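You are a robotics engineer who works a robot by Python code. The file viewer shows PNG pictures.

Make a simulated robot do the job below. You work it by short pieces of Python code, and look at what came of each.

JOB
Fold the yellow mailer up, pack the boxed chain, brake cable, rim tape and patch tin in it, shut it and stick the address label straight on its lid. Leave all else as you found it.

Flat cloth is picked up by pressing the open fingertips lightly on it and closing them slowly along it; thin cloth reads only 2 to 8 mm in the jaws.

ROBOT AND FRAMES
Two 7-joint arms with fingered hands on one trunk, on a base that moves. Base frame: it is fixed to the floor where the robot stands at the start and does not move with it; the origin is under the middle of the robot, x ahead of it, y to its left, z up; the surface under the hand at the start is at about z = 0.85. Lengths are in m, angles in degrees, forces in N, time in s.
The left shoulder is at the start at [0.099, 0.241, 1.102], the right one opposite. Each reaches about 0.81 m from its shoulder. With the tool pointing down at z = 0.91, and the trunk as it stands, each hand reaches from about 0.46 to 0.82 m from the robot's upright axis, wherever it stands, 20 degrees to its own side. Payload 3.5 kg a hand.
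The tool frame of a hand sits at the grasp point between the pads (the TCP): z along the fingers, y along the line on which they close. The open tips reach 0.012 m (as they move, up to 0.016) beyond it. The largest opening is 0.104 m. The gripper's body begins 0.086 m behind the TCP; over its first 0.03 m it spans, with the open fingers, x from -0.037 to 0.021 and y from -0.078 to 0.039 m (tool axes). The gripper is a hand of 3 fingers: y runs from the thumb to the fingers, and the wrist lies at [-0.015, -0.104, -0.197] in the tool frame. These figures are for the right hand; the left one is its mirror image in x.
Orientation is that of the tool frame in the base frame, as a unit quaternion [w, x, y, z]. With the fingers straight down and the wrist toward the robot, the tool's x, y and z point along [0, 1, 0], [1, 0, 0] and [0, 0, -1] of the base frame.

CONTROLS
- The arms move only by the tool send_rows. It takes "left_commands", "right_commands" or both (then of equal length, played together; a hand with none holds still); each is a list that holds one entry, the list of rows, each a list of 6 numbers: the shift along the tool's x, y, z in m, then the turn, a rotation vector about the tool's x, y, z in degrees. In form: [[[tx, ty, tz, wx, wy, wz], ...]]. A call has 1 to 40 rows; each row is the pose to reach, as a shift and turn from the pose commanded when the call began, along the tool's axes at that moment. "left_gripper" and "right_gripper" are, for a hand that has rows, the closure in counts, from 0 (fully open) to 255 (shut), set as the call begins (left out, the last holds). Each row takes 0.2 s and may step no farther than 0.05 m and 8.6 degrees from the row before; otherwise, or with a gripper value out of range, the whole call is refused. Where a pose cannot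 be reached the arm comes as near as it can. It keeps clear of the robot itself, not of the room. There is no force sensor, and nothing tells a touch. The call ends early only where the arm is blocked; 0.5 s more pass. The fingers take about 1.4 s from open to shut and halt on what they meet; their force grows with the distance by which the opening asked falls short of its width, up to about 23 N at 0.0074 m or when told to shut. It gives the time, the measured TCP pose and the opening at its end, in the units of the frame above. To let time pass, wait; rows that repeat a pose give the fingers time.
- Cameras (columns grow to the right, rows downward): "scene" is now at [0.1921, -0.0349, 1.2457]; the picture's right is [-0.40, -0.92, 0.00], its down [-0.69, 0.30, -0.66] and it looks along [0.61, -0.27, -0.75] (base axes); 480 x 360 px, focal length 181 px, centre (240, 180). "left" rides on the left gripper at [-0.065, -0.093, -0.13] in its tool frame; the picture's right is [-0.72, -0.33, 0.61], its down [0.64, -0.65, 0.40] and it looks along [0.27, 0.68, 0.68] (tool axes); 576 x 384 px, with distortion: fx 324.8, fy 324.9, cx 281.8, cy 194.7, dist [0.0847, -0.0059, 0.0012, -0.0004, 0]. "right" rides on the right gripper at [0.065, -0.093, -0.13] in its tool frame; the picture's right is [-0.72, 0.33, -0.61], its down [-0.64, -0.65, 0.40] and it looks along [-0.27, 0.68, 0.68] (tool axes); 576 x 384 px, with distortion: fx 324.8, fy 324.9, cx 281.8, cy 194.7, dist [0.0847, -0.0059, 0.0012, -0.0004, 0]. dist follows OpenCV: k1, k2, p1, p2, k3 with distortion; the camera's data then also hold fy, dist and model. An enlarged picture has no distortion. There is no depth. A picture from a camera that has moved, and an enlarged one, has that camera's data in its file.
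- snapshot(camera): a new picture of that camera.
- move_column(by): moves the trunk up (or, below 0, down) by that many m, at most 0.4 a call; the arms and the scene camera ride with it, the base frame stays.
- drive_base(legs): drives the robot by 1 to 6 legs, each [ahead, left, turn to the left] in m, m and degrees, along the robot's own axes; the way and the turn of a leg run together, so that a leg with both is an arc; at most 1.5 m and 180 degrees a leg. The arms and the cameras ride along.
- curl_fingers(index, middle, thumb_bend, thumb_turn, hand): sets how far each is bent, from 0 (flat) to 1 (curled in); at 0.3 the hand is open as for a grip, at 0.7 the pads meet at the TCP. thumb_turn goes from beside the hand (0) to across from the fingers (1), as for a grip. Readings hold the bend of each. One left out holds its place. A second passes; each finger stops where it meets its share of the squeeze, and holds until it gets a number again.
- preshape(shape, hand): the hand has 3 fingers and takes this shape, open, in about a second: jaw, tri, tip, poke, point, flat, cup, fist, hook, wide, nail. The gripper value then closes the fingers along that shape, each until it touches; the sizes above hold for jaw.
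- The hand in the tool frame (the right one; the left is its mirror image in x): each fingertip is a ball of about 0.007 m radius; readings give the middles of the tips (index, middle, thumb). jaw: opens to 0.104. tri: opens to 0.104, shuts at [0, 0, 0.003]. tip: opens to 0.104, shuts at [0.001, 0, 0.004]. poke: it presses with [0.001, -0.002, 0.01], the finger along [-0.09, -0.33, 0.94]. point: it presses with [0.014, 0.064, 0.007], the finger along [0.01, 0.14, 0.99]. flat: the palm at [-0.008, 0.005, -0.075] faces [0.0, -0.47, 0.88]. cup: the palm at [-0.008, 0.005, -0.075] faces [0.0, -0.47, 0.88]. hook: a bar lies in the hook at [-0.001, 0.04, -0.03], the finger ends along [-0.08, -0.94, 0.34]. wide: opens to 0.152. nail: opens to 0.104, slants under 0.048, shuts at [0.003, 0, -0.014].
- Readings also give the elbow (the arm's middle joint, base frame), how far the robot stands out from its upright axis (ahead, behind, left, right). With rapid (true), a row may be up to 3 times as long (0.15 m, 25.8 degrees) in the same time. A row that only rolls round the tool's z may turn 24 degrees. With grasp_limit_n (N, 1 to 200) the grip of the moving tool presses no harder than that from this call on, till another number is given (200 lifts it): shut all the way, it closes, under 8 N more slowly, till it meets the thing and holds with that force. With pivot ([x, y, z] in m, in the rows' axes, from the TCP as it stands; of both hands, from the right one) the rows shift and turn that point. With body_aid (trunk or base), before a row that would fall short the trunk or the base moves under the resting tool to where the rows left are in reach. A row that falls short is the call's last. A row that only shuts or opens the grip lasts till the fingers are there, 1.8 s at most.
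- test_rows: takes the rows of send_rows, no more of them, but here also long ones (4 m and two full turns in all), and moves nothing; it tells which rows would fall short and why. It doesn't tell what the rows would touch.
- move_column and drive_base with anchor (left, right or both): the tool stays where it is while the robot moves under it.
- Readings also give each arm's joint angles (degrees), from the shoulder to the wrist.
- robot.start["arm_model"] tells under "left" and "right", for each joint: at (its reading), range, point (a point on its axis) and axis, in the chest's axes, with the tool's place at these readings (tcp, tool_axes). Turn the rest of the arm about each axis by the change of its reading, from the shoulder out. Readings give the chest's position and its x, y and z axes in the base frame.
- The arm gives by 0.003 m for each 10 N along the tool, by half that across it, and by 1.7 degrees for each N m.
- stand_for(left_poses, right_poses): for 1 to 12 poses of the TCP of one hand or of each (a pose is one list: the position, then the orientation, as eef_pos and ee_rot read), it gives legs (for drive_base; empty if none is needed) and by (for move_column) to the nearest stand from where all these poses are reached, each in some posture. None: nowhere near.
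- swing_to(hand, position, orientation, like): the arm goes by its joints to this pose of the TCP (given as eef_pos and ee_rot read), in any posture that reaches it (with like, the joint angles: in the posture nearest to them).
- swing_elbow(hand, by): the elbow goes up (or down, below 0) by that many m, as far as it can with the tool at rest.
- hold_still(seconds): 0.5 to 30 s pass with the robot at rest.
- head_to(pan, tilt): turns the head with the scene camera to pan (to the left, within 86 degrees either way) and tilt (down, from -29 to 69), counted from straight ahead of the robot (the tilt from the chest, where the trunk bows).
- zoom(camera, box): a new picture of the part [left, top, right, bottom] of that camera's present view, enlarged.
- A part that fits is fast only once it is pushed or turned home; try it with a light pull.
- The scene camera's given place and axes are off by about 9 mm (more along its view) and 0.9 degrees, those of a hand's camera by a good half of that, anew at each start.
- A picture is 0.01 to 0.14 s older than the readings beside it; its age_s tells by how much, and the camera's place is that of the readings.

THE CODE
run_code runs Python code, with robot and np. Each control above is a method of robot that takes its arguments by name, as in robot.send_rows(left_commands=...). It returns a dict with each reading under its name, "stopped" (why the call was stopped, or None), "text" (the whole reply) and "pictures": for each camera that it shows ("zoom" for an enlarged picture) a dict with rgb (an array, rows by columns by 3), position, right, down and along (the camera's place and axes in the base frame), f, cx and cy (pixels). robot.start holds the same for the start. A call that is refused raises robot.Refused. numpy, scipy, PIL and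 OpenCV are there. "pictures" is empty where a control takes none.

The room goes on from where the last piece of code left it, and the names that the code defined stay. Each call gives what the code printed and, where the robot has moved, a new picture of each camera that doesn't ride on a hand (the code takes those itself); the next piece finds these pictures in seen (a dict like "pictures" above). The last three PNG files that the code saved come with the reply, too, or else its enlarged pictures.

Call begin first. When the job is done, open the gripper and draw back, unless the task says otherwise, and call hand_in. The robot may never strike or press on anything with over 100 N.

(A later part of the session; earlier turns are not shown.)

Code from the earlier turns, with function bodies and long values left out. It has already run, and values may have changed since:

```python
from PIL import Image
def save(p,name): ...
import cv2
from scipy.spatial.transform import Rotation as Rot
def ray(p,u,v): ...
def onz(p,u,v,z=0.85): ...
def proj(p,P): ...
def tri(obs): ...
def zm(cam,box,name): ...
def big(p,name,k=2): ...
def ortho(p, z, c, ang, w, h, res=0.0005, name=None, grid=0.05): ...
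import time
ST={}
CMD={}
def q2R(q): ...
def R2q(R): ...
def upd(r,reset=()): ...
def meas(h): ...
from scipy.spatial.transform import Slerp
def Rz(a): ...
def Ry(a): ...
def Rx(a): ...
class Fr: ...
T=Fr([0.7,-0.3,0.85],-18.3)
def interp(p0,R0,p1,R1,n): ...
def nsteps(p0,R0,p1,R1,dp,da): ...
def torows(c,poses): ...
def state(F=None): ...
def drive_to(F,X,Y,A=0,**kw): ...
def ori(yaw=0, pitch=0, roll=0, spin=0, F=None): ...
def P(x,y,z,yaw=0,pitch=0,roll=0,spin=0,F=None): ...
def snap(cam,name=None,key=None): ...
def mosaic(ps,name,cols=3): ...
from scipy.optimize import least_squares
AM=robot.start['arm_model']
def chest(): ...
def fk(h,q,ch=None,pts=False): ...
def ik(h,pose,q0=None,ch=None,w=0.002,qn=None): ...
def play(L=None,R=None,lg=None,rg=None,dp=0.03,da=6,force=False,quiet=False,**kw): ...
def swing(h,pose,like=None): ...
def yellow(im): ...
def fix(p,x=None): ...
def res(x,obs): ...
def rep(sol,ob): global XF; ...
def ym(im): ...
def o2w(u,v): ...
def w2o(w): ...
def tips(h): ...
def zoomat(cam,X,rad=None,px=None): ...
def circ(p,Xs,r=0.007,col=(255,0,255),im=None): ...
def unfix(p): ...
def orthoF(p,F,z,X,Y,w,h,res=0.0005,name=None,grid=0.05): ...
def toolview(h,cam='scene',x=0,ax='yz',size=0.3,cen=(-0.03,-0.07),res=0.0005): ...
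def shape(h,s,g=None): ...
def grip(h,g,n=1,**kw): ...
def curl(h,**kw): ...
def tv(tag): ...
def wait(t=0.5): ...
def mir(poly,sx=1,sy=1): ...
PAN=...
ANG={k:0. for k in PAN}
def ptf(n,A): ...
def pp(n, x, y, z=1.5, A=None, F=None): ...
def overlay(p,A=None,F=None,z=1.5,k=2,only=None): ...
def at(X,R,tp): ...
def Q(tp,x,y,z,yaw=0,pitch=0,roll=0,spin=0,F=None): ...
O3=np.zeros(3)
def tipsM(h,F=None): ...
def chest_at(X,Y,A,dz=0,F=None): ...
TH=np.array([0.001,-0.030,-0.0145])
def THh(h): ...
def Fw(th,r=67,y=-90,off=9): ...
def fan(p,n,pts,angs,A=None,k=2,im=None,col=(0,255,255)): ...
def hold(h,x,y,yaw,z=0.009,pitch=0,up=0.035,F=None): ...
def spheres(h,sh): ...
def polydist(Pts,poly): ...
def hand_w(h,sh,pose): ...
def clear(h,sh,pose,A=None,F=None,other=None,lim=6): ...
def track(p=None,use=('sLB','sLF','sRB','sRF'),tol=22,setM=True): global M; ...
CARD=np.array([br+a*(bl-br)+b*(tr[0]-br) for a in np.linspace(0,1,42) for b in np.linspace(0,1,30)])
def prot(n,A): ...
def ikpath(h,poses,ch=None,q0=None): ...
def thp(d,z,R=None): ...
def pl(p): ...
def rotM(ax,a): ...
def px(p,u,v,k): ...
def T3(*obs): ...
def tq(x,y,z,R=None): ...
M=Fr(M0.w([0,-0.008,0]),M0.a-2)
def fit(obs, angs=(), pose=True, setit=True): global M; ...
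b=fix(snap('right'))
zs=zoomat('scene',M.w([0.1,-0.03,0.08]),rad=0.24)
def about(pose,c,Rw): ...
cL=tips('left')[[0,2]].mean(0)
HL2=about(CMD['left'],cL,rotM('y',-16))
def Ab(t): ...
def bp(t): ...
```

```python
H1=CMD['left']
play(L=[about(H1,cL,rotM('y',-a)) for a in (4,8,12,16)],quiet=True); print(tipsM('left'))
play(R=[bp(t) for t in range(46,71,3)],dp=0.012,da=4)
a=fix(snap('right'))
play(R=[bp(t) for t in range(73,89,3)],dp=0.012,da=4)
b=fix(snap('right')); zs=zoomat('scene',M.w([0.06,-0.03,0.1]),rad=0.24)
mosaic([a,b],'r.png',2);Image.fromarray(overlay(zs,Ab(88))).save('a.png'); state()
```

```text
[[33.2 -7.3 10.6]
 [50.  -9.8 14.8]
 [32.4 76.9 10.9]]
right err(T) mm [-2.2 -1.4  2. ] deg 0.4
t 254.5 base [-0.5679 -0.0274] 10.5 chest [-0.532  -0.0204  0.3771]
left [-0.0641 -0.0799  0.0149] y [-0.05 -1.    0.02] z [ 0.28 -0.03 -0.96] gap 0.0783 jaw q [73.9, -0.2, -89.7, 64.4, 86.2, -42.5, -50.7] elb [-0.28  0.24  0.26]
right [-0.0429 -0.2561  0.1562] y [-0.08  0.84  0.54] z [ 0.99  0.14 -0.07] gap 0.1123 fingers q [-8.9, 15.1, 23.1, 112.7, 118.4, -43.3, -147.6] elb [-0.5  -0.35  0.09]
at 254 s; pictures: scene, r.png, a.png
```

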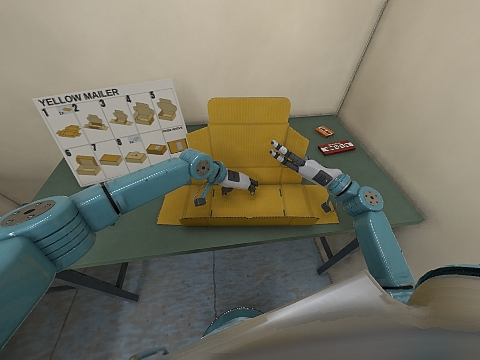

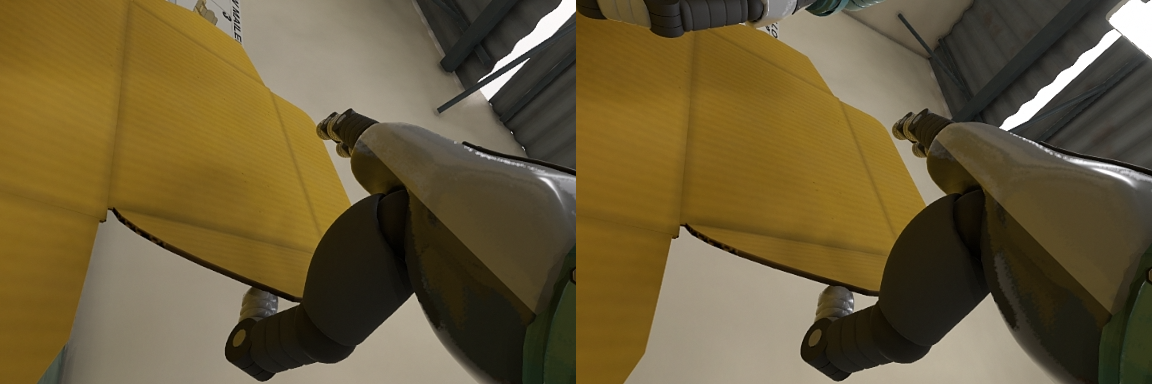

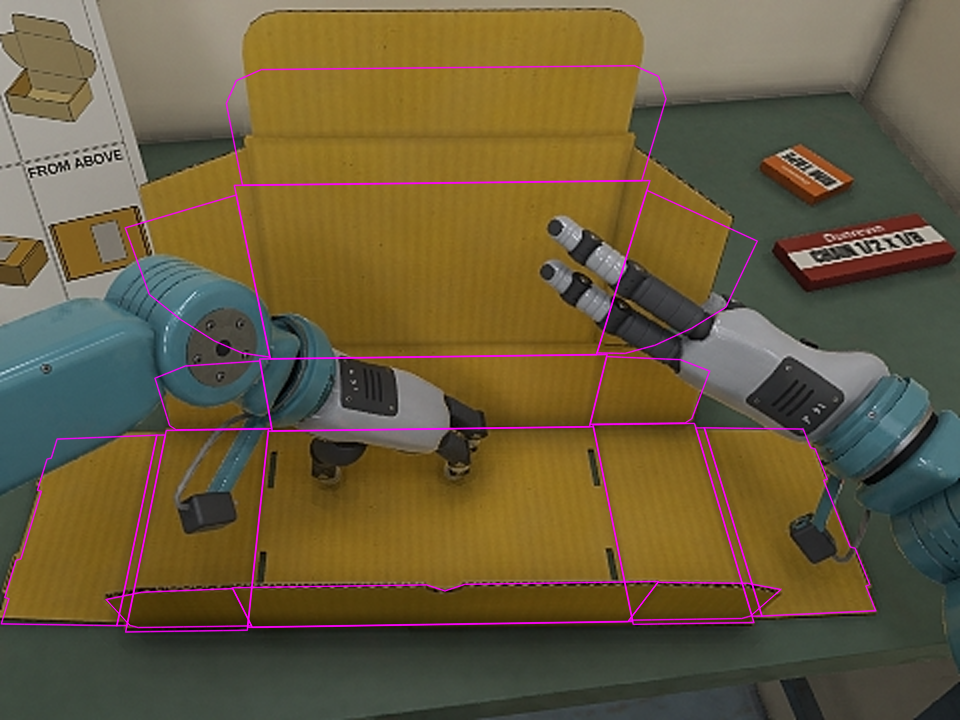

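```python
fit([(zs,246,137,2,'lid',317,114.5),(zs,634,133,2,'lid',317,-114.5),(zs,731,217,2,'wR',286,-182.5),(zs,141,186,2,'wL',286,182.5),(zs,440,346,2,'B',159,-2)],('B','lid','wR','wL'),pose=False,setit=False)
play(R=[bp(t) for t in range(85,29,-3)],dp=0.012,da=4)
p_,R_=CMD['right']; play(R=[(p_+M.R@[-0.005,-0.04,0],R_)]); play(R=[Q(TH,0.1,-0.28,0.12,55,10)])
zs=zoomat('scene',M.w([0.06,-0.03,0.08]),rad=0.24); zr=fix(snap('right'))
mosaic([overlay(zs,{'B':42,'lid':0}),overlay(zr,{'B':42,'lid':0},k=1.6,only=['B','lid','wR','eBR','tuck'])],'a.png',2)
```

```text
dpose [0. 0. 0.] {'B': 78.9, 'lid': 3.8, 'wR': 37.5, 'wL': -2.3} res [1.7 0.9 0.9 1.2 2.3]
at 262 s; pictures: scene, a.png
```

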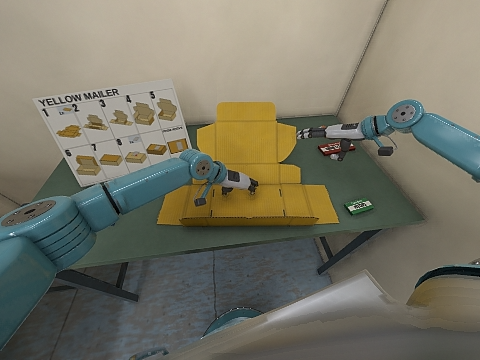

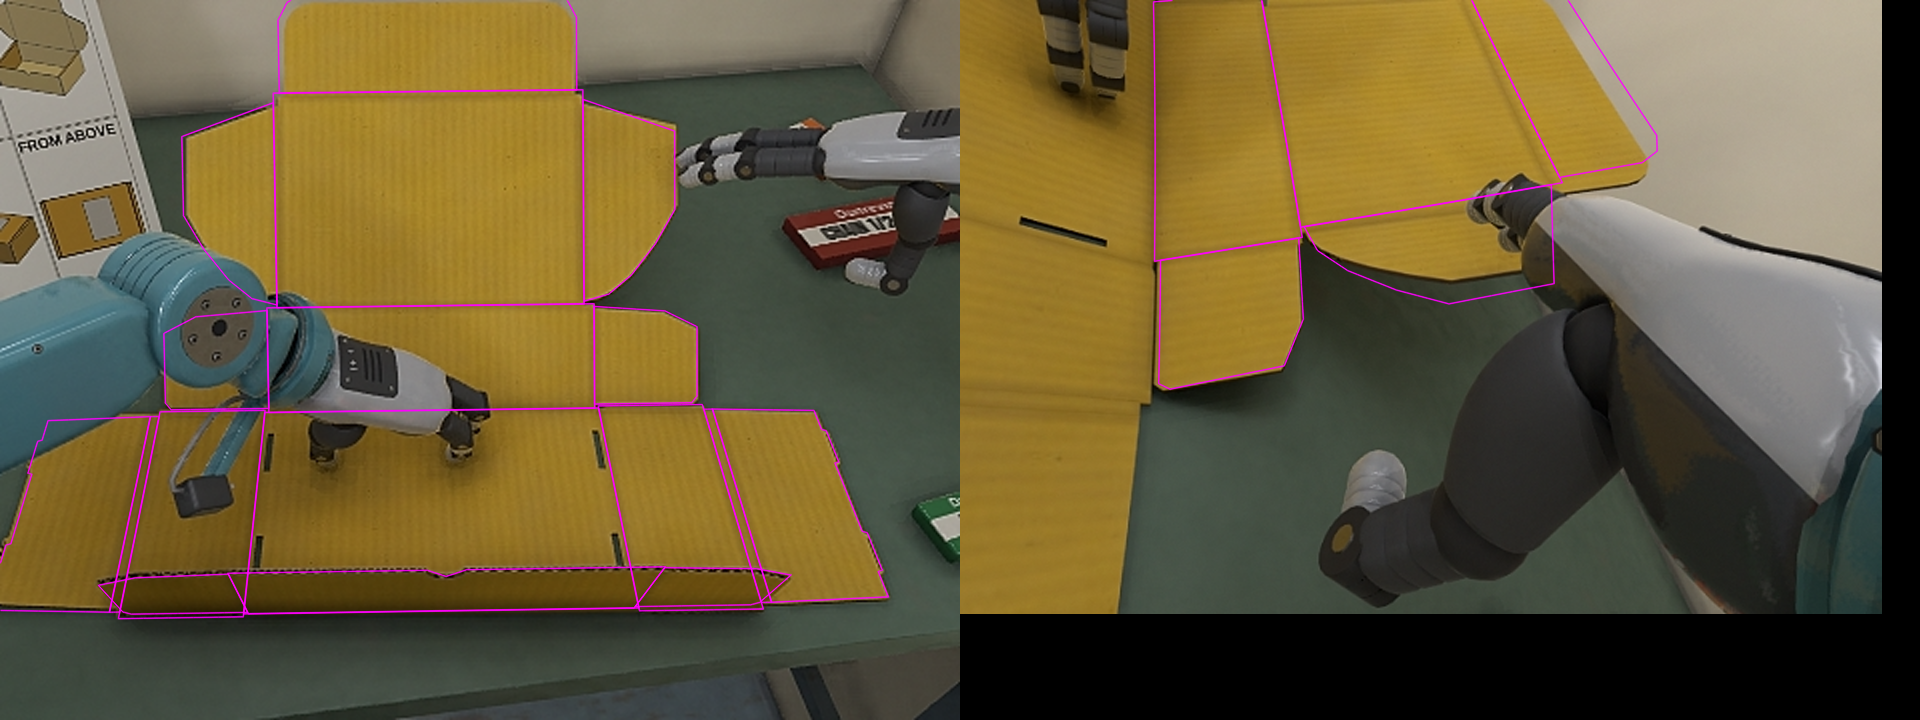

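```python
ANG.update(B=42,lid=-1,wR=14)
from functools import lru_cache
_sp={}
def sph(h,sh):
    if (h,sh) not in _sp: _sp[(h,sh)]=spheres(h,sh)
    return _sp[(h,sh)]
def plan(h,sh,tp,X,A,Rp,q0,allow=(),marg=6,other=None,ch=None,wR=1.0,panels=None,extra=None,wq=0.02):
    n,C,r=sph(h,sh); n=np.array(n); A={**ANG,**A}; TF={k:ptf(k,A) for k in (panels or PAN)}
    mg={k:np.array([(-0.5 if any(a in nn and k==b for a,b in allow) else (marg if nn[:3] in('ind','mid','thu') else 2*marg)) for nn in n]) for k in TF}
    mt=np.array([(-5 if any(a in nn and b=='table' for a,b in allow) else (3 if nn[:3] in('ind','mid','thu') else 15)) for nn in n])
    rg=np.array(AM[h]['range']); mid=rg.mean(1); half=(rg[:,1]-rg[:,0])/2; c,Cm=ch or chest()
    if other is not None: _,W2,r2=hand_w('left' if h=='right' else 'right',*other)
    def f(q):
        p,R,J=fk(h,q,ch,pts=True); W=p+C@R.T; L=M.l(W); out=[(p+R@tp-X)*1e3*3,wR*np.degrees(cv2.Rodrigues(R@Rp.T)[0][:,0])*0.1]
        for k,(Rk,t) in TF.items(): out.append([np.linalg.norm(np.maximum(0,mg[k]-(polydist((L-t)@Rk*1e3,PAN[k][3])-r*1e3)))])
        out.append([np.linalg.norm(np.maximum(0,mt-(L[:,2]-r)*1e3))])
        arm=np.linspace(J[3],J[5],5); out.append(np.maximum(0,0.085-(arm[:,2]-0.85))*300*(T.l(arm)[:,0]>-0.32))
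        b=(arm-c)@Cm; out.append(np.maximum(0,0.08-np.linalg.norm(np.maximum(np.abs(b-[0.01,0,-0.1])-[0.12,0.17,0.22],0),axis=1))*300)
        out.append(np.maximum(0,-0.57-T.l(arm)[:,1])*300)
        out.append([np.linalg.norm(np.maximum(0,25-(np.linalg.norm(W[::3,None]-CARD[None,::3],axis=-1).min(1)-r[::3])*1e3))])
        if other is not None: out.append([np.linalg.norm(np.maximum(0,20-((np.linalg.norm(W[:,None]-W2[None],axis=-1)-r[:,None]-r2[None]).min(1))*1e3))*0.5])
        out.append(np.maximum(0,np.abs(q-mid)-(half-18))*0.3); out.append((q-q0)*wq)
        if extra: out.append(extra(p,R))
        return np.concatenate(out)
    q0=np.clip(np.array(q0,float),rg[:,0]+2,rg[:,1]-2)
    qi=ik(h,at(X,Rp,tp),q0,ch,w=0.01,qn=q0)[0]
    s=least_squares(f,qi,bounds=(rg[:,0]+0.5,rg[:,1]-0.5),x_scale=10,max_nfev=40,diff_step=None)
    R=fk(h,s.x,ch)[1]; U,_,Vt=np.linalg.svd(R); R=U@Vt
    return at(X,R,tp),s.x,s.cost
def axes(R,F=None):
    R=(F or M).R.T@R; return 'y%s z%s'%(R[:,1].round(2),R[:,2].round(2))
def yz(y,z,F=None):
    z=np.array(z,float);z/=np.linalg.norm(z);y=np.array(y,float);y-=z*(y@z);y/=np.linalg.norm(y)
    return (F or M).R@np.array([np.cross(y,z),y,z]).T
HL3=Q(O3,0.005,0.228,0.009,0,0,25); print(axes(HL3[1]))
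MID=np.array([-0.011,0.047,0.004])
q=np.array(ST['right_joint angles']); PL=[]
t0=time.time()
for t in (42,60,80,100,115,130):
    e=np.interp(t,[42,80,130],[-1,3,5]); A={'B':t,'lid':e}
    rl=min(t,85); Rp=rotM('y',-(rl-90))@yz([1,0.25,0],[-0.25,1,-0.05])
    pose,q,c=plan('right',60,MID,pp('lid',184,-97,-7.5,A),A,Rp,q,allow=[('middle3','lid'),('index3','lid')],marg=3)
    PL.append((t,pose)); print(t,round(c,1),q.round(),axes(pose[1]),clear('right',60,pose,A))
print(time.time()-t0)
```

```text
y[ 1. -0.  0.] z[-0.    0.42 -0.91]
42 2.8 [ 35.  44. -21.  53. 127. -72.  45.] y[ 0.56  0.34 -0.76] z[-0.21  0.94  0.27] [(-0.0, 'middle3', 'lid'), (1.4, 'index3', 'lid'), (2.6, 'index2', 'lid'), (3.1, 'index2', 'wR'), (4.9, 'index3', 'wR')]
60 0.5 [ 23.  47. -13.  70. 127. -65.  33.] y[ 0.76  0.33 -0.55] z[-0.31  0.94  0.14] [(-0.0, 'middle3', 'lid'), (1.7, 'index3', 'lid'), (2.8, 'index2', 'lid'), (3.6, 'index2', 'wR'), (5.7, 'index3', 'wR')]
80 0.4 [  8.  44.   1.  85. 126. -58.  14.] y[ 0.92  0.31 -0.24] z[-0.32  0.95  0.02] [(-0.0, 'middle3', 'lid'), (1.9, 'index3', 'lid'), (2.9, 'index2', 'lid'), (3.6, 'index2', 'wR'), (5.8, 'index3', 'wR')]
100 0.1 [ -4.  39.   9.  96. 125. -54.   6.] y[ 0.96  0.26 -0.09] z[-0.27  0.96 -0.02] [(-0.0, 'middle3', 'lid'), (5.4, 'index3', 'lid'), (5.9, 'index2', 'lid')]
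115 0.0 [-11.  36.  12. 101. 125. -52.   3.] y[ 0.97  0.24 -0.07] z[-0.24  0.97 -0.01] [(0.0, 'middle3', 'lid'), (3.0, 'thumb1', 'wR'), (5.8, 'middle2', 'lid')]
130 3.5 [-17.  26.  17. 105. 123. -51. -18.] y[0.97 0.16 0.2 ] z[-0.13  0.98 -0.15] [(0.0, 'middle3', 'lid'), (1.6, 'thumb1', 'wR'), (5.6, 'middle2', 'lid'), (5.7, 'palm', 'wR')]
5.211180210113525
at 262 s; pictures: none, as the robot has not moved
```

```python
for yaw,roll in [(0,-25),(-15,-22),(-25,-20)]:
    HL3=Q(O3,0.005,0.238,0.008,yaw,0,roll); print(axes(HL3[1]),ikpath('left',[HL3],q0=ST['left_joint angles']))
    for t in (42,90,120,135): print('  ',t,[c for c in clear('left',0,HL3,{'B':t,'lid':5},lim=25) if c[2] not in('table','iL','sL','oL')])
```

```text
y[ 1. -0.  0.] z[ 0.   -0.42 -0.91] (['0/52'], array([ 53.,  34., -65.,  92.,  52., -45.,  42.]))
   42 []
   90 []
   120 []
   135 [(24.4, 'index3', 'eBL')]
y[ 0.97 -0.26  0.  ] z[-0.1  -0.36 -0.93] (['0/54'], array([ 54.,  31., -61.,  85.,  67., -50.,  14.]))
   42 [(22.7, 'index3', 'eBL')]
   90 [(18.3, 'index3', 'eBL'), (22.8, 'index2', 'eBL')]
   120 [(14.1, 'index3', 'eBL'), (15.3, 'index2', 'eBL'), (22.6, 'index1', 'eBL')]
   135 [(11.4, 'index3', 'eBL'), (12.9, 'index2', 'eBL'), (23.6, 'index1', 'eBL')]
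y[ 0.91 -0.42  0.  ] z[-0.14 -0.31 -0.94] (['0/52'], array([ 57.,  29., -62.,  79.,  76., -52.,  -1.]))
   42 [(21.5, 'index3', 'eBL'), (23.4, 'middle2', 'eBL'), (23.6, 'middle3', 'eBL')]
   90 [(17.9, 'index3', 'eBL'), (19.4, 'middle2', 'eBL'), (19.9, 'middle3', 'eBL'), (20.9, 'index2', 'eBL')]
   120 [(10.0, 'index2', 'eBL'), (10.7, 'index3', 'eBL'), (14.0, 'index1', 'eBL'), (16.5, 'middle2', 'eBL'), (17.1, 'middle3', 'eBL')]
   135 [(4.9, 'index2', 'eBL'), (5.5, 'index3', 'eBL'), (14.4, 'index1', 'eBL'), (15.8, 'middle2', 'eBL'), (15.9, 'middle3', 'eBL')]
at 262 s; pictures: none, as the robot has not moved
```

```python
def press(h,x,y,R,depth=0.007,surf=0.003,up=0.03,level=True):
    ft=np.array(ST[h+'_fingertips'])
    for _ in range(3):
        if not level: break
        w=ft@R.T; f=w[:2][w[:2,2].argmin()]; d=f-w[2]; ax=np.cross([0,0,1],d); ax/=np.linalg.norm(ax)
        R=cv2.Rodrigues(ax*np.arcsin(d[2]/np.linalg.norm(d)))[0]@R
    lo=(ft@R.T)[:,2].min(); c=M.w([x,y,surf+0.008-lo])
    k=h[0].upper(); play(**{k:[(c+[0,0,up],R)]},quiet=True); play(**{k:[(c-[0,0,depth],R)]},dp=0.007,quiet=True)
    print(h,'press tips',tipsM(h).tolist(),'dz',round((meas(h)[0]-CMD[h][0])[2]*1000,1))
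def up(h,d,**kw):
    p_,R_=CMD[h]; play(**{h[0].upper():[(p_+[0,0,d],R_)]},**kw)
up('left',0.04)
play(L=[Q(O3,0.0,0.15,0.07,-40,0,-10),Q(O3,0.005,0.228,0.06,0,0,-20)],lg=0)
press('left',0.005,0.228,ori(0,0,-20,F=M),depth=0.008)
shape('right','jaw'); grip('right',60); wait(1); print(ST['right_fingertips'])
P0=PL[0][1]; nB=prot('B',{'B':42})@np.array([0,0,-1.])
pre=(P0[0]+nB*0.012+M.R@[0.01,-0.1,0],P0[1]); pre2=(P0[0]+nB*0.012,P0[1])
for a in interp(*CMD['right'],*pre,5)+interp(*pre,*pre2,4): print(clear('right',60,a))
```

```text
left err(T) mm [-0.1  3.3 -1.2] deg 0.3
left press tips [[64.4, 222.2, 17.7], [67.0, 238.0, 10.9], [-52.2, 229.0, 10.2]] dz 7.4
[[0.0064, 0.0475, 0.0045], [-0.0105, 0.0472, 0.0037], [0.0004, -0.0467, 0.0027]]
[]
[]
[]
[]
[]
[]
[]
[]
[]
at 271 s; pictures: scene
```

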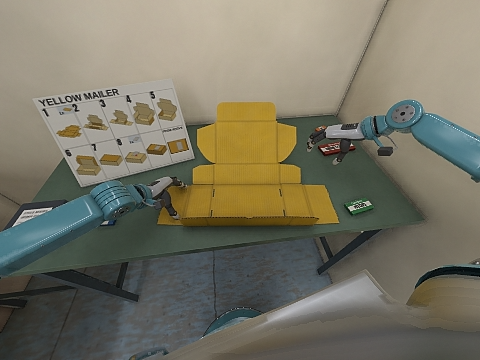

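```python
p=track()
play(R=[pre]); play(R=[pre2],dp=0.015)
b=fix(snap('right')); zs=zoomat('scene',M.w([0.08,-0.06,0.08]),rad=0.22)
mosaic([overlay(zs),b],'a.png',2); state()
```

```text
sLB [ 42.9 118.2] sRB [  40.5 -119.3] shift [-1.5 -0.1] turn -0.57
Traceback (most recent call last):
  File "code64", line 3, in <module>
    play(R=[pre]); play(R=[pre2],dp=0.015)
    ~~~~^^^^^^^^^
  File "code12", line 45, in play
    if bad: raise RuntimeError('would fall short (chunk %d of %d rows): %s'%(a,N,bad))
            ^^^^^^^^^^^^^^^^^^^^^^^^^^^^^^^^^^^^^^^^^^^^^^^^^^^^^^^^^^^^^^^^^^^^^^^^^^
RuntimeError: would fall short (chunk 0 of 23 rows): [('right hand would fall short', 'row 16, 17, 18, 19, 20, 21, 22, 23 (row 16: the arm is stretched; short by 0.005 m and 7.0 degrees; the last pose is in reach with the trunk moved by -0.1 m; with body_aid the robot looks for a place from which the rows are in reach)')]
at 274 s; pictures: scene, 518_zoom.png
```

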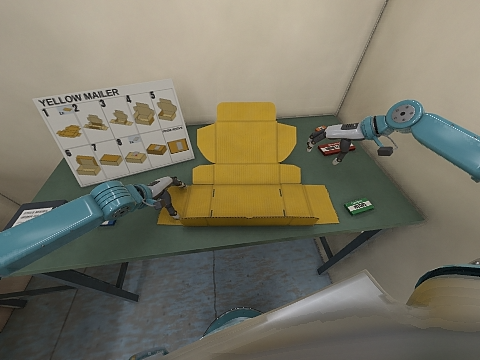

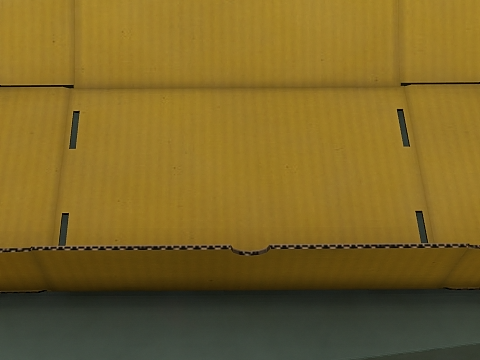

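```python
q=np.array([35,44,-21,53,127,-72,45.]); AP=[]
for y,off in [(-97,-11),(-125,-14),(-150,-14),(-175,-12),(-200,-5)]:
    f=(-97-y)/103; Rp=rotM('z',-25*f)@rotM('y',-15*f)@P0[1]
    pose,q,c=plan('right',60,MID,pp('lid',184,y,off),{},Rp,q,allow=[('middle3','lid'),('index3','lid')],marg=4)
    AP.append(pose); print(y,round(c,1),q.round(),axes(pose[1]),clear('right',60,pose))
AP=AP[::-1]
def trial(h,poses,dp=0.03,da=6):
    cur=CMD[h];PP=[]
    for t in poses: PP+=interp(*cur,*t,nsteps(*cur,*t,0.048,8.4));cur=t
    t=robot.test_rows(**{h+'_commands':[torows(CMD[h],PP[:40])]}); print(len(PP),t['text'].split('\n')[0][:300]); return PP
PP=trial('right',AP+[p for t,p in PL])
for a in PP[:16]: print(clear('right',60,a),end='')
```

```text
-97 0.0 [ 36.  44. -21.  52. 127. -72.  45.] y[ 0.55  0.34 -0.76] z[-0.21  0.94  0.27] [(3.5, 'middle3', 'lid'), (4.9, 'index3', 'lid')]
-125 0.0 [ 28.  46. -16.  57. 130. -67.  41.] y[ 0.63  0.29 -0.72] z[-0.14  0.96  0.26] []
-150 0.1 [ 19.  48.  -9.  64. 132. -60.  39.] y[ 0.7   0.22 -0.68] z[-0.06  0.97  0.25] []
-175 0.1 [ 10.  48.  -2.  71. 133. -53.  36.] y[ 0.76  0.13 -0.64] z[0.03 0.97 0.23] []
-200 0.1 [  0.  48.   5.  78. 134. -46.  34.] y[ 0.81  0.03 -0.59] z[0.12 0.97 0.21] []
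33 every row is in reach
[][][][][][][][][][][][][][][][]
at 276 s; pictures: scene
```

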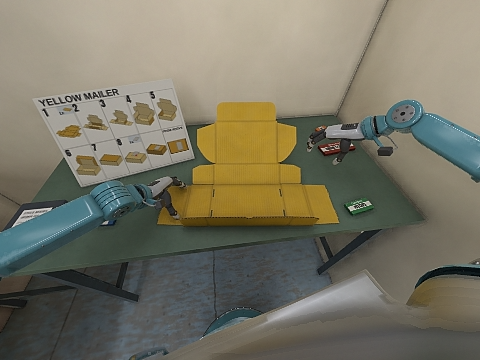

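```python
play(R=AP[:1]); play(R=AP[1:],dp=0.015)
b=fix(snap('right')); zs=zoomat('scene',M.w([0.08,-0.06,0.08]),rad=0.22)
mosaic([overlay(zs),b],'a.png',2); state()
```

```text
right err(T) mm [-0.9  1.1  2.7] deg 0.1
t 284.4 base [-0.5679 -0.0274] 10.5 chest [-0.5327 -0.02    0.3787]
left [-0.067   0.1171  0.0154] y [ 0.99 -0.14  0.06] z [ 0.01 -0.34 -0.94] gap 0.0939 jaw q [65.0, 35.4, -83.1, 96.3, 42.0, -41.1, 60.4] elb [-0.36  0.41  0.24]
right [ 0.0248 -0.2428  0.1045] y [ 0.6   0.26 -0.76] z [-0.08  0.96  0.27] gap 0.0779 jaw q [35.5, 45.3, -24.2, 53.7, 130.9, -70.5, 44.2] elb [-0.3  -0.43  0.2 ]
at 284 s; pictures: scene, a.png
```

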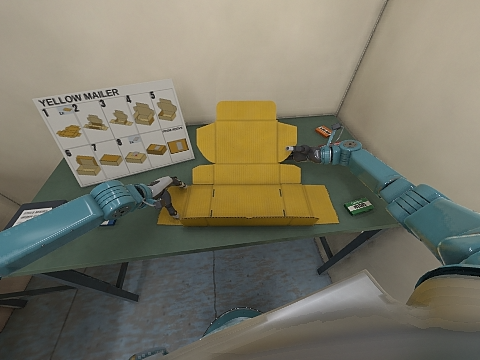

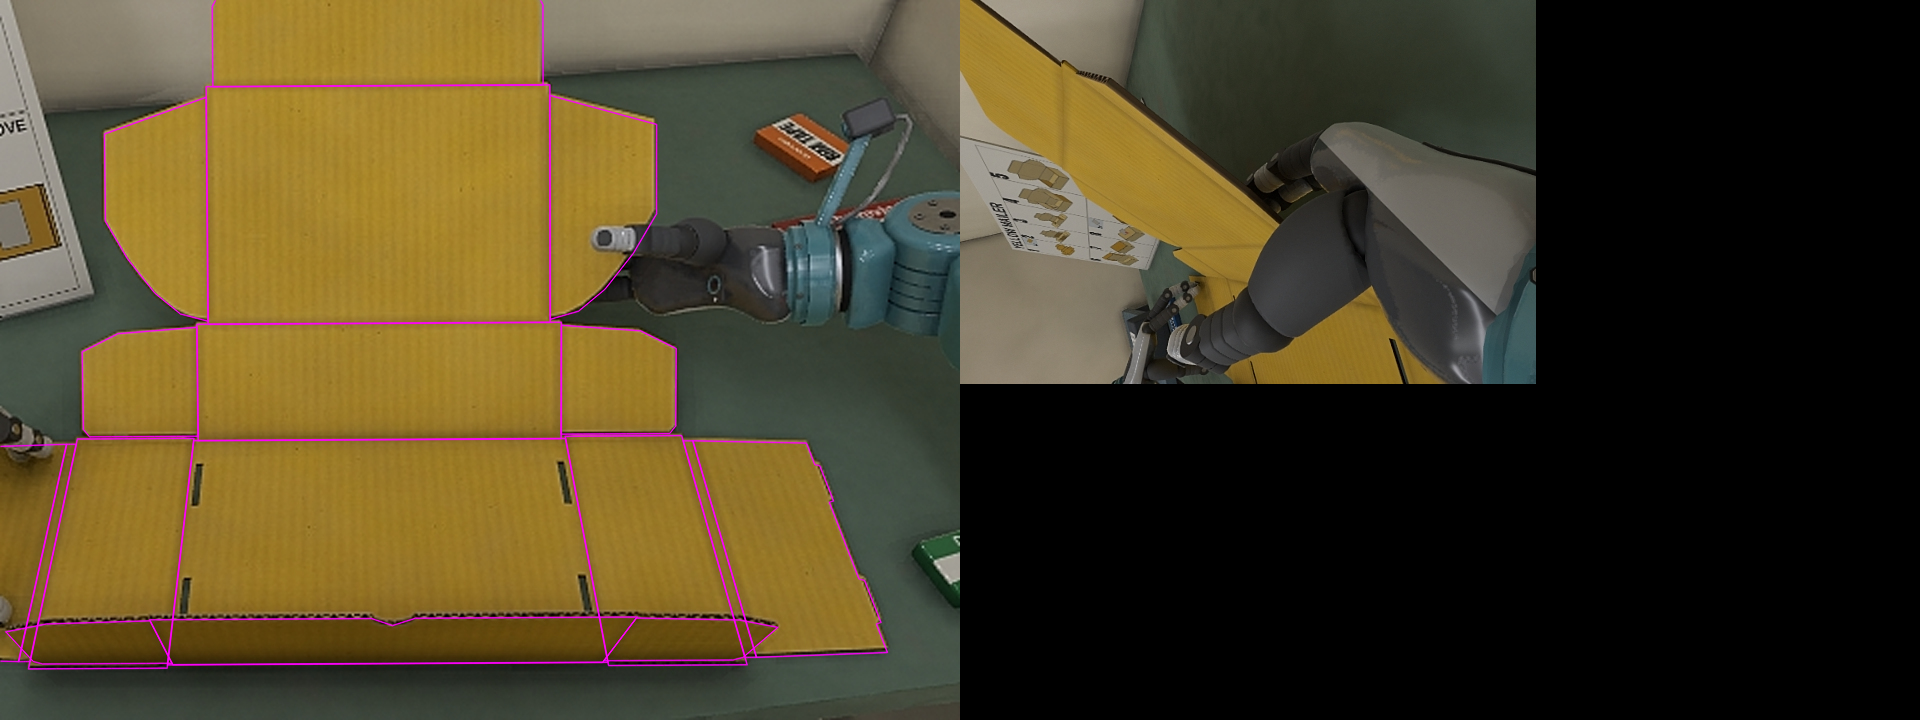

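```python
SLB=Slerp([t for t,_ in PL],Rot.from_matrix([p[1] for _,p in PL]))
def bp2(t): return at(pp('lid',184,-97,-7.5,{'B':t,'lid':np.interp(t,[42,80,130],[-1,3,5])}),SLB(np.clip(t,42,130)).as_matrix(),MID)
play(R=[bp2(t) for t in range(45,71,4)],dp=0.012)
zs0=zoomat('scene',M.w([0.05,-0.03,0.1]),rad=0.24)
play(R=[bp2(t) for t in range(73,102,4)],dp=0.012)
zs=zoomat('scene',M.w([0.05,-0.03,0.1]),rad=0.24)
mosaic([overlay(zs0,{'B':69}),overlay(zs,{'B':101})],'a.png',2)
```

```text
right err(T) mm [ 0.1 -2.2  2.7] deg 0.3
at 291 s; pictures: scene, a.png
```

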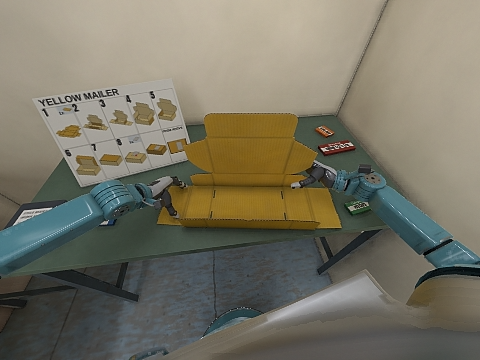

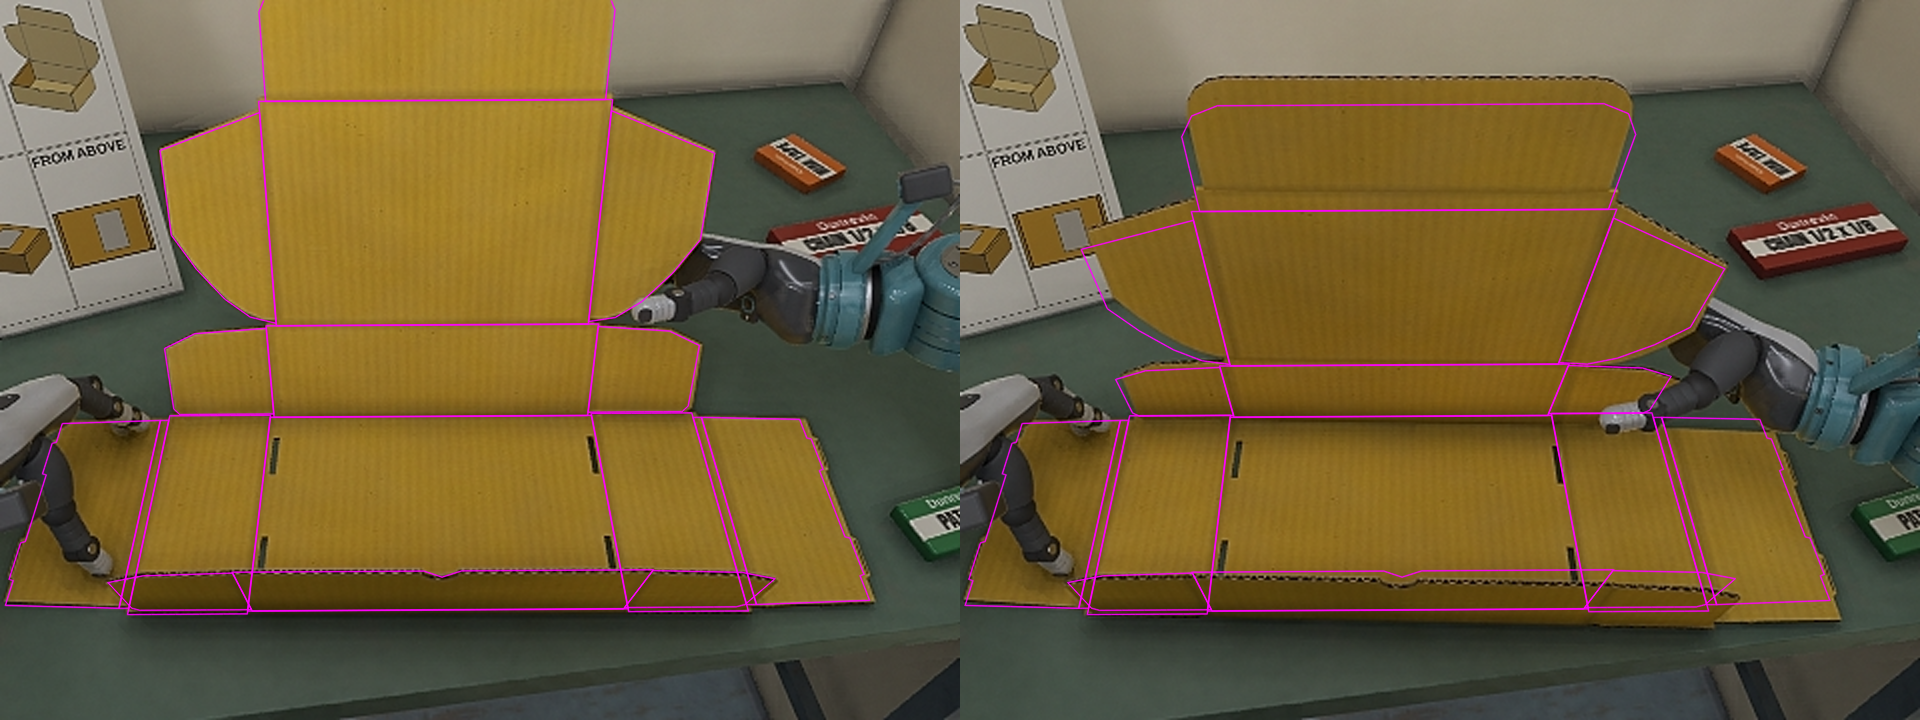

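```python
p=track()
play(R=[bp2(t) for t in range(100,121,4)],dp=0.012)
p=track(use=('sLB','sLF','sRB','sRF'))
zs=zoomat('scene',M.w([0.02,-0.03,0.1]),rad=0.24)
mosaic([overlay(zs,{'B':118,'lid':3}),overlay(snap('left'),{'B':118,'lid':3},k=1.6,only=['B','lid','wL','eBL','base'])],'a.png',2)
```

```text
sLB [ 39.  115.6] sRB [  32.4 -122.4] shift [-7.5 -2.2] turn -1.59
right err(T) mm [ 0.  -2.8  2.5] deg 0.1
sLB [ 39.1 116.2] sRB [  30.  -121.2] shift [-8.6 -0.8] turn -2.21
at 295 s; pictures: scene, a.png
```

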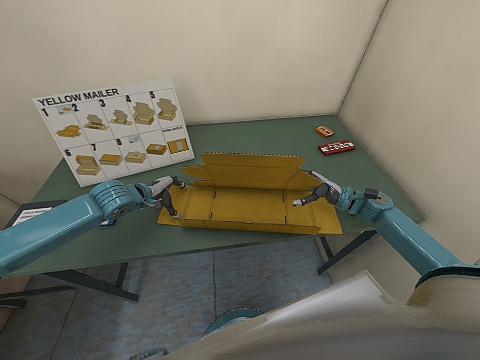

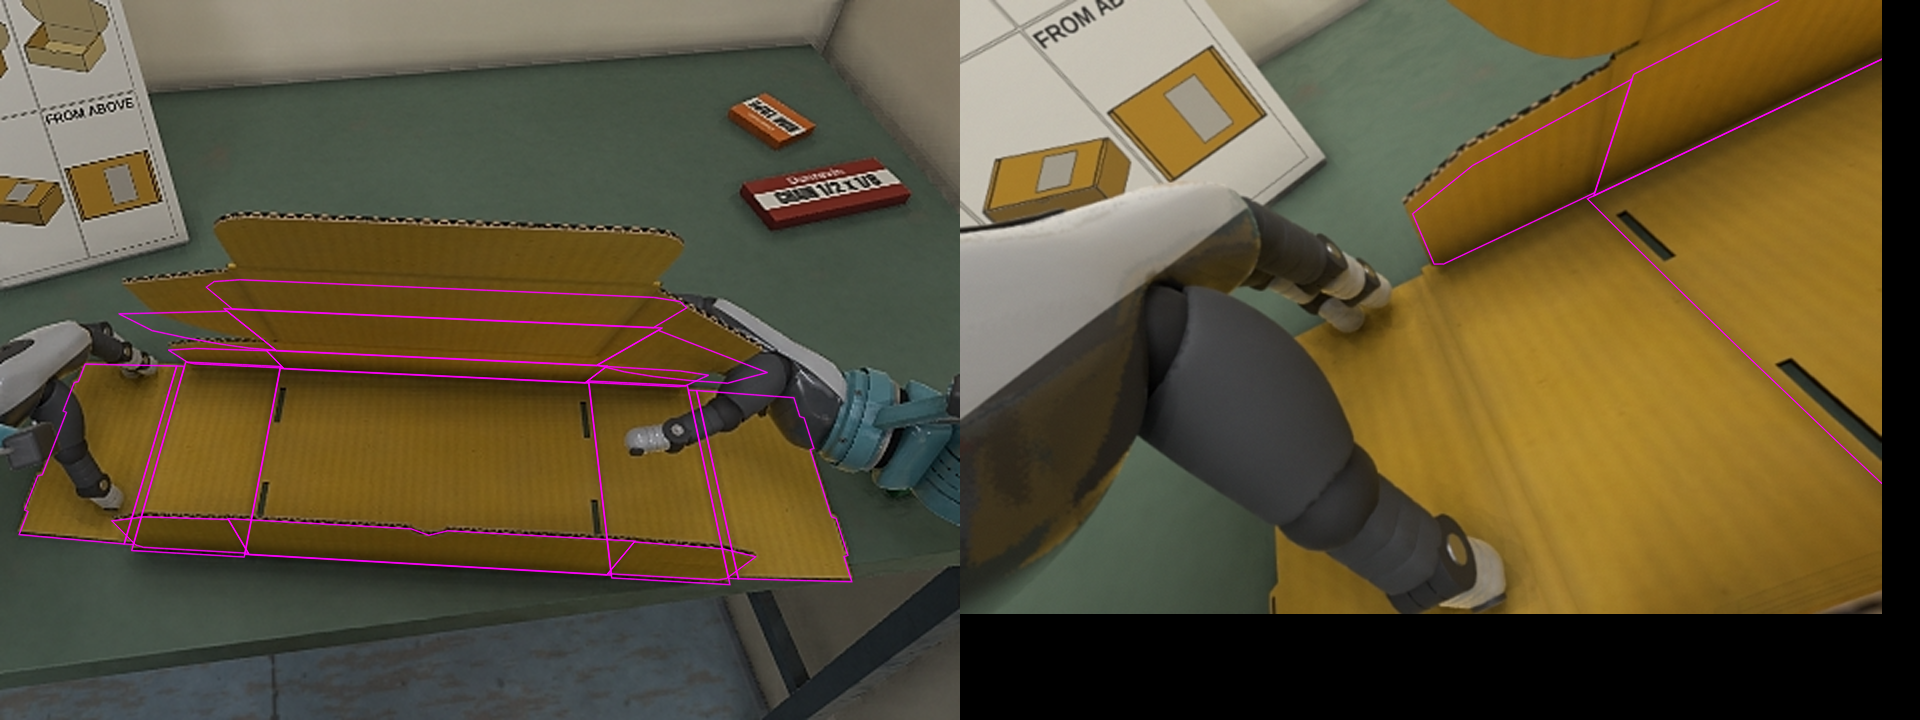

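```python
q=np.array(ST['right_joint angles']); Rp=CMD['right'][1]; PL2=[]
for t,xx in [(116,181),(122,178),(128,175),(134,172),(140,169)]:
    A={'B':t,'lid':2,'wR':16}
    pose,q,c=plan('right',60,MID,pp('lid',xx,-95,-7.5,A),A,Rp,q,allow=[('middle3','lid'),('index3','lid')],marg=2.5); Rp=pose[1]
    PL2.append(pose); print(t,round(c,1),q.round(),axes(pose[1]),clear('right',60,pose,A))
trial('right',PL2);
```

```text
116 0.0 [-19.  38.  12. 105. 132. -47.  -9.] y[0.96 0.28 0.02] z[-0.28  0.96 -0.06] [(-0.0, 'middle3', 'lid'), (3.3, 'thumb1', 'wR')]
122 0.0 [-19.  35.  12. 104. 133. -49. -13.] y[0.96 0.28 0.04] z[-0.28  0.96 -0.04] [(0.0, 'middle3', 'lid'), (2.5, 'thumb1', 'wR')]
128 1.0 [-18.  36.  12. 101. 131. -53. -24.] y[0.91 0.35 0.2 ] z[-0.32  0.93 -0.19] [(0.0, 'middle3', 'lid'), (2.3, 'thumb1', 'wR')]
134 0.7 [-14.  38.  11.  97. 130. -60. -32.] y[0.83 0.47 0.3 ] z[-0.38  0.87 -0.3 ] [(0.0, 'middle3', 'lid'), (2.4, 'thumb1', 'wR')]
140 0.3 [-11.  39.   9.  94. 129. -64. -37.] y[0.76 0.55 0.34] z[-0.42  0.82 -0.38] [(0.0, 'middle3', 'lid'), (2.4, 'thumb2', 'wR'), (2.5, 'thumb1', 'wR'), (4.6, 'middle3', 'B')]
7 every row is in reach
at 297 s; pictures: scene
```

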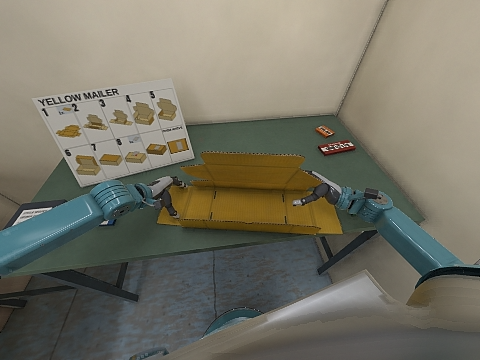

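```python
play(R=PL2[:4],dp=0.008,da=3)
zl=fix(snap('left')); track(zl,use=('sLB',),setM=False)
zs=zoomat('scene',M.w([0.02,-0.03,0.1]),rad=0.24)
mosaic([fan(zs,'B',[('lid',317,114.5),('lid',317,-114.5)],range(100,146,5),{'lid':1},im=overlay(zs,only=['base','F','iL','iR'])),fan(zl,'B',[('eBL',141,199),('B',159,122)],range(100,146,5),k=1.6)],'a.png',2)
```

```text
right err(T) mm [ 0.3 -2.7  2.1] deg 0.2
sLB [ 44.  119.8] too few slots
at 302 s; pictures: scene, a.png
```

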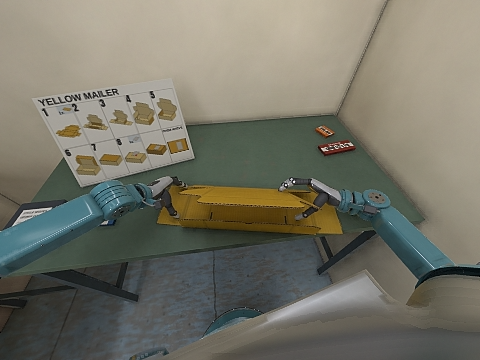

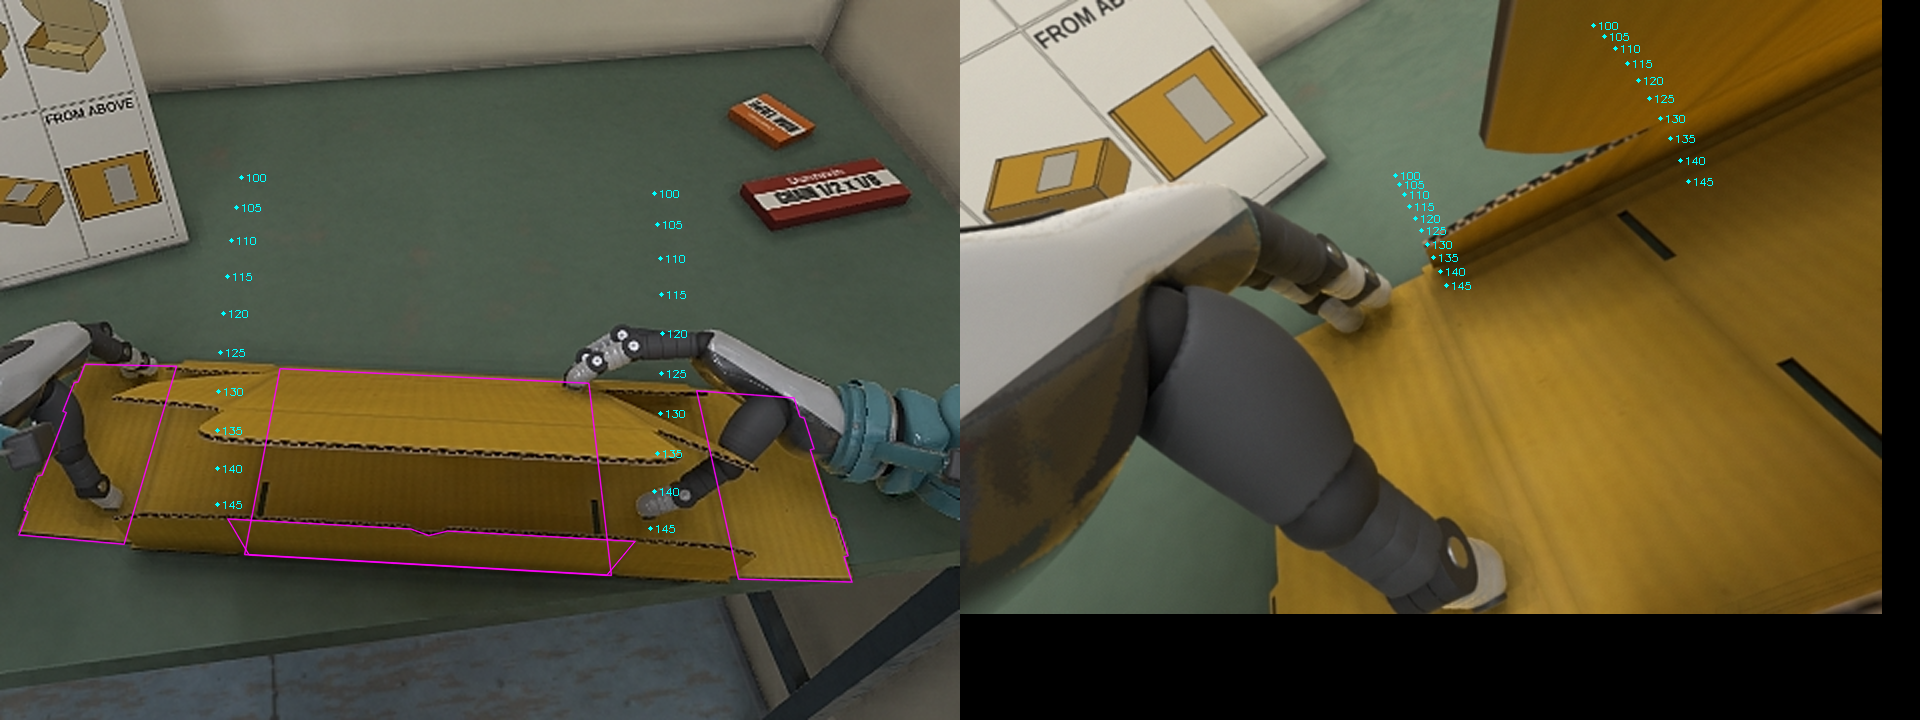

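```python
play(R=PL2[2::-1]+[bp2(t) for t in range(110,73,-4)],dp=0.015,da=5); wait(2)
zl=fix(snap('left')); track()
zs=zoomat('scene',M.w([0.05,-0.03,0.12]),rad=0.24)
mosaic([fan(zs,'B',[('lid',317,114.5),('lid',317,-114.5)],range(70,111,5),{'lid':0},im=overlay(zs,only=['base','F','iL','iR'])),fan(zl,'B',[('eBL',141,199),('B',159,122)],range(70,111,5),k=1.6)],'a.png',2)
```

```text
sLB [ 43.5 118.8] sRB [  43.4 -118.8] shift [ 0.3 -0. ] turn -0.02
at 310 s; pictures: scene, a.png
```

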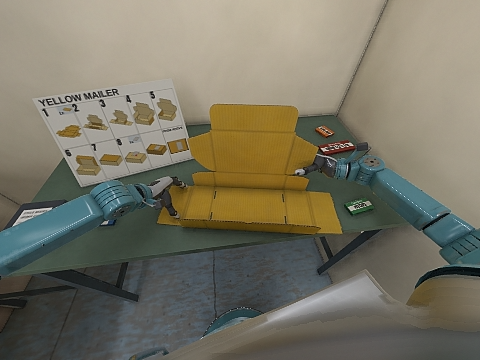

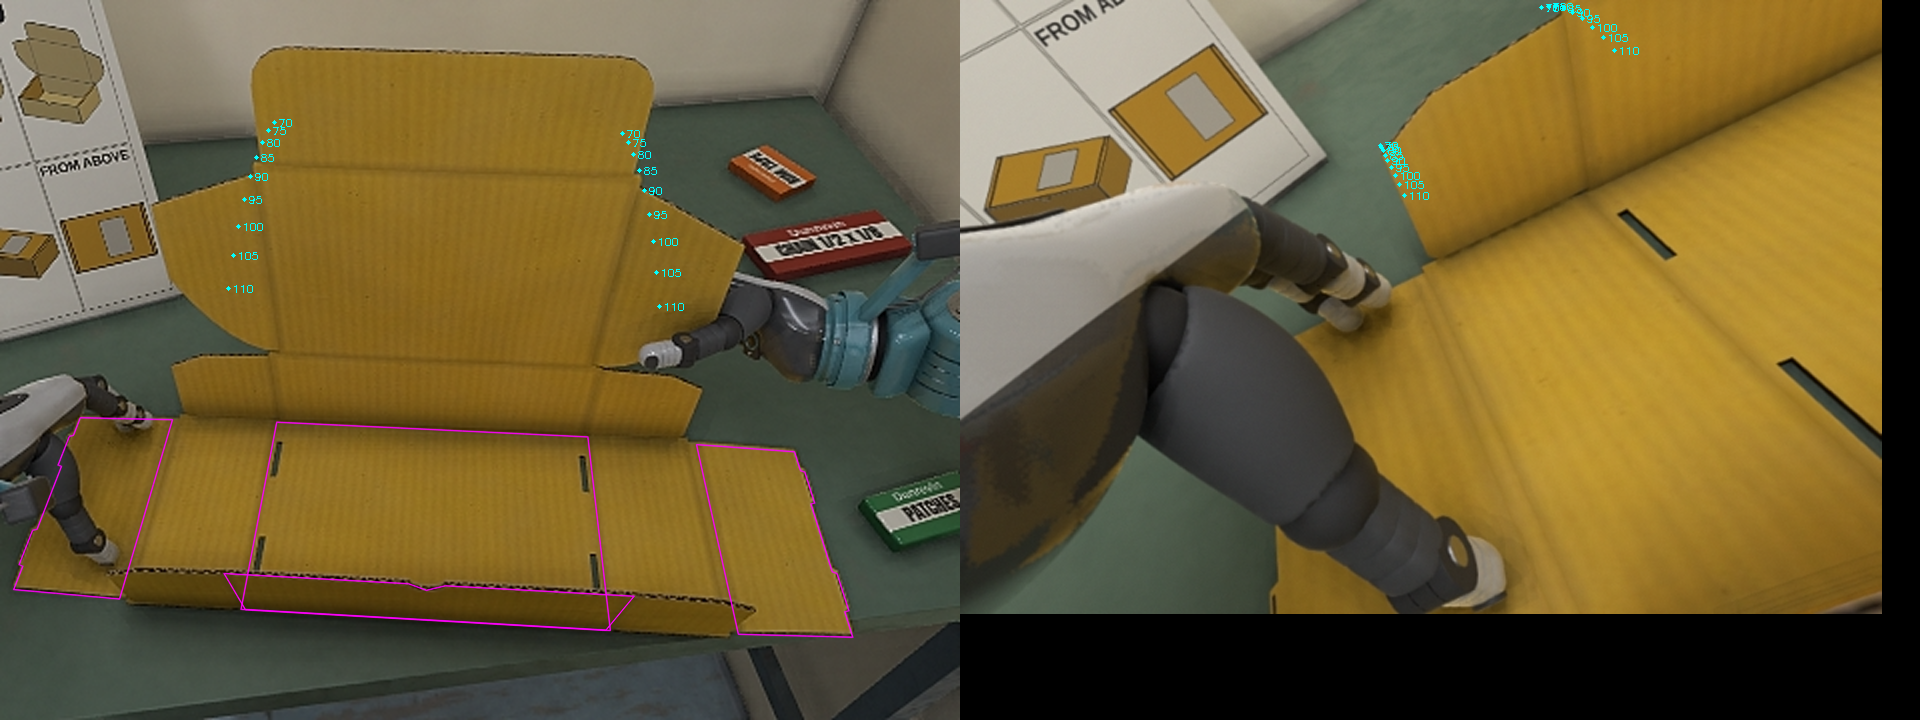

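```python
ANG.update(B=86,lid=0,wR=15)
p_,R_=CMD['right']
W=[(p_+M.R@[-0.01,-0.05,0.0],rotM('z',-10)@R_),(p_+M.R@[-0.03,-0.11,0.01],rotM('z',-25)@R_),Q(O3,0.03,-0.29,0.13,45,15)]
for a in trial('right',W): print(clear('right',60,a),end='')
play(R=W,dp=0.02)
print(T.l(M.o),M.a-T.a)
up('left',0.04); state()
```

```text
17 every row is in reach
[][][][][][][][][][][][][][][][][][-0.1218 -0.1075  0.    ] -12.039422513765647
t 318.4 base [-0.5679 -0.0274] 10.5 chest [-0.5311 -0.0203  0.3778]
left [-0.0678  0.1191  0.0473] y [ 0.99 -0.14  0.05] z [ 0.   -0.34 -0.94] gap 0.1028 jaw q [68.7, 37.1, -82.5, 100.5, 45.2, -45.0, 60.9] elb [-0.36  0.42  0.26]
right [-0.1532 -0.3986  0.1306] y [0.81 0.53 0.26] z [ 0.21  0.14 -0.97] gap 0.0769 jaw q [-47.7, 51.3, 55.9, 124.8, 91.4, -50.9, -27.6] elb [-0.55 -0.52  0.27]
at 318 s; pictures: scene
```

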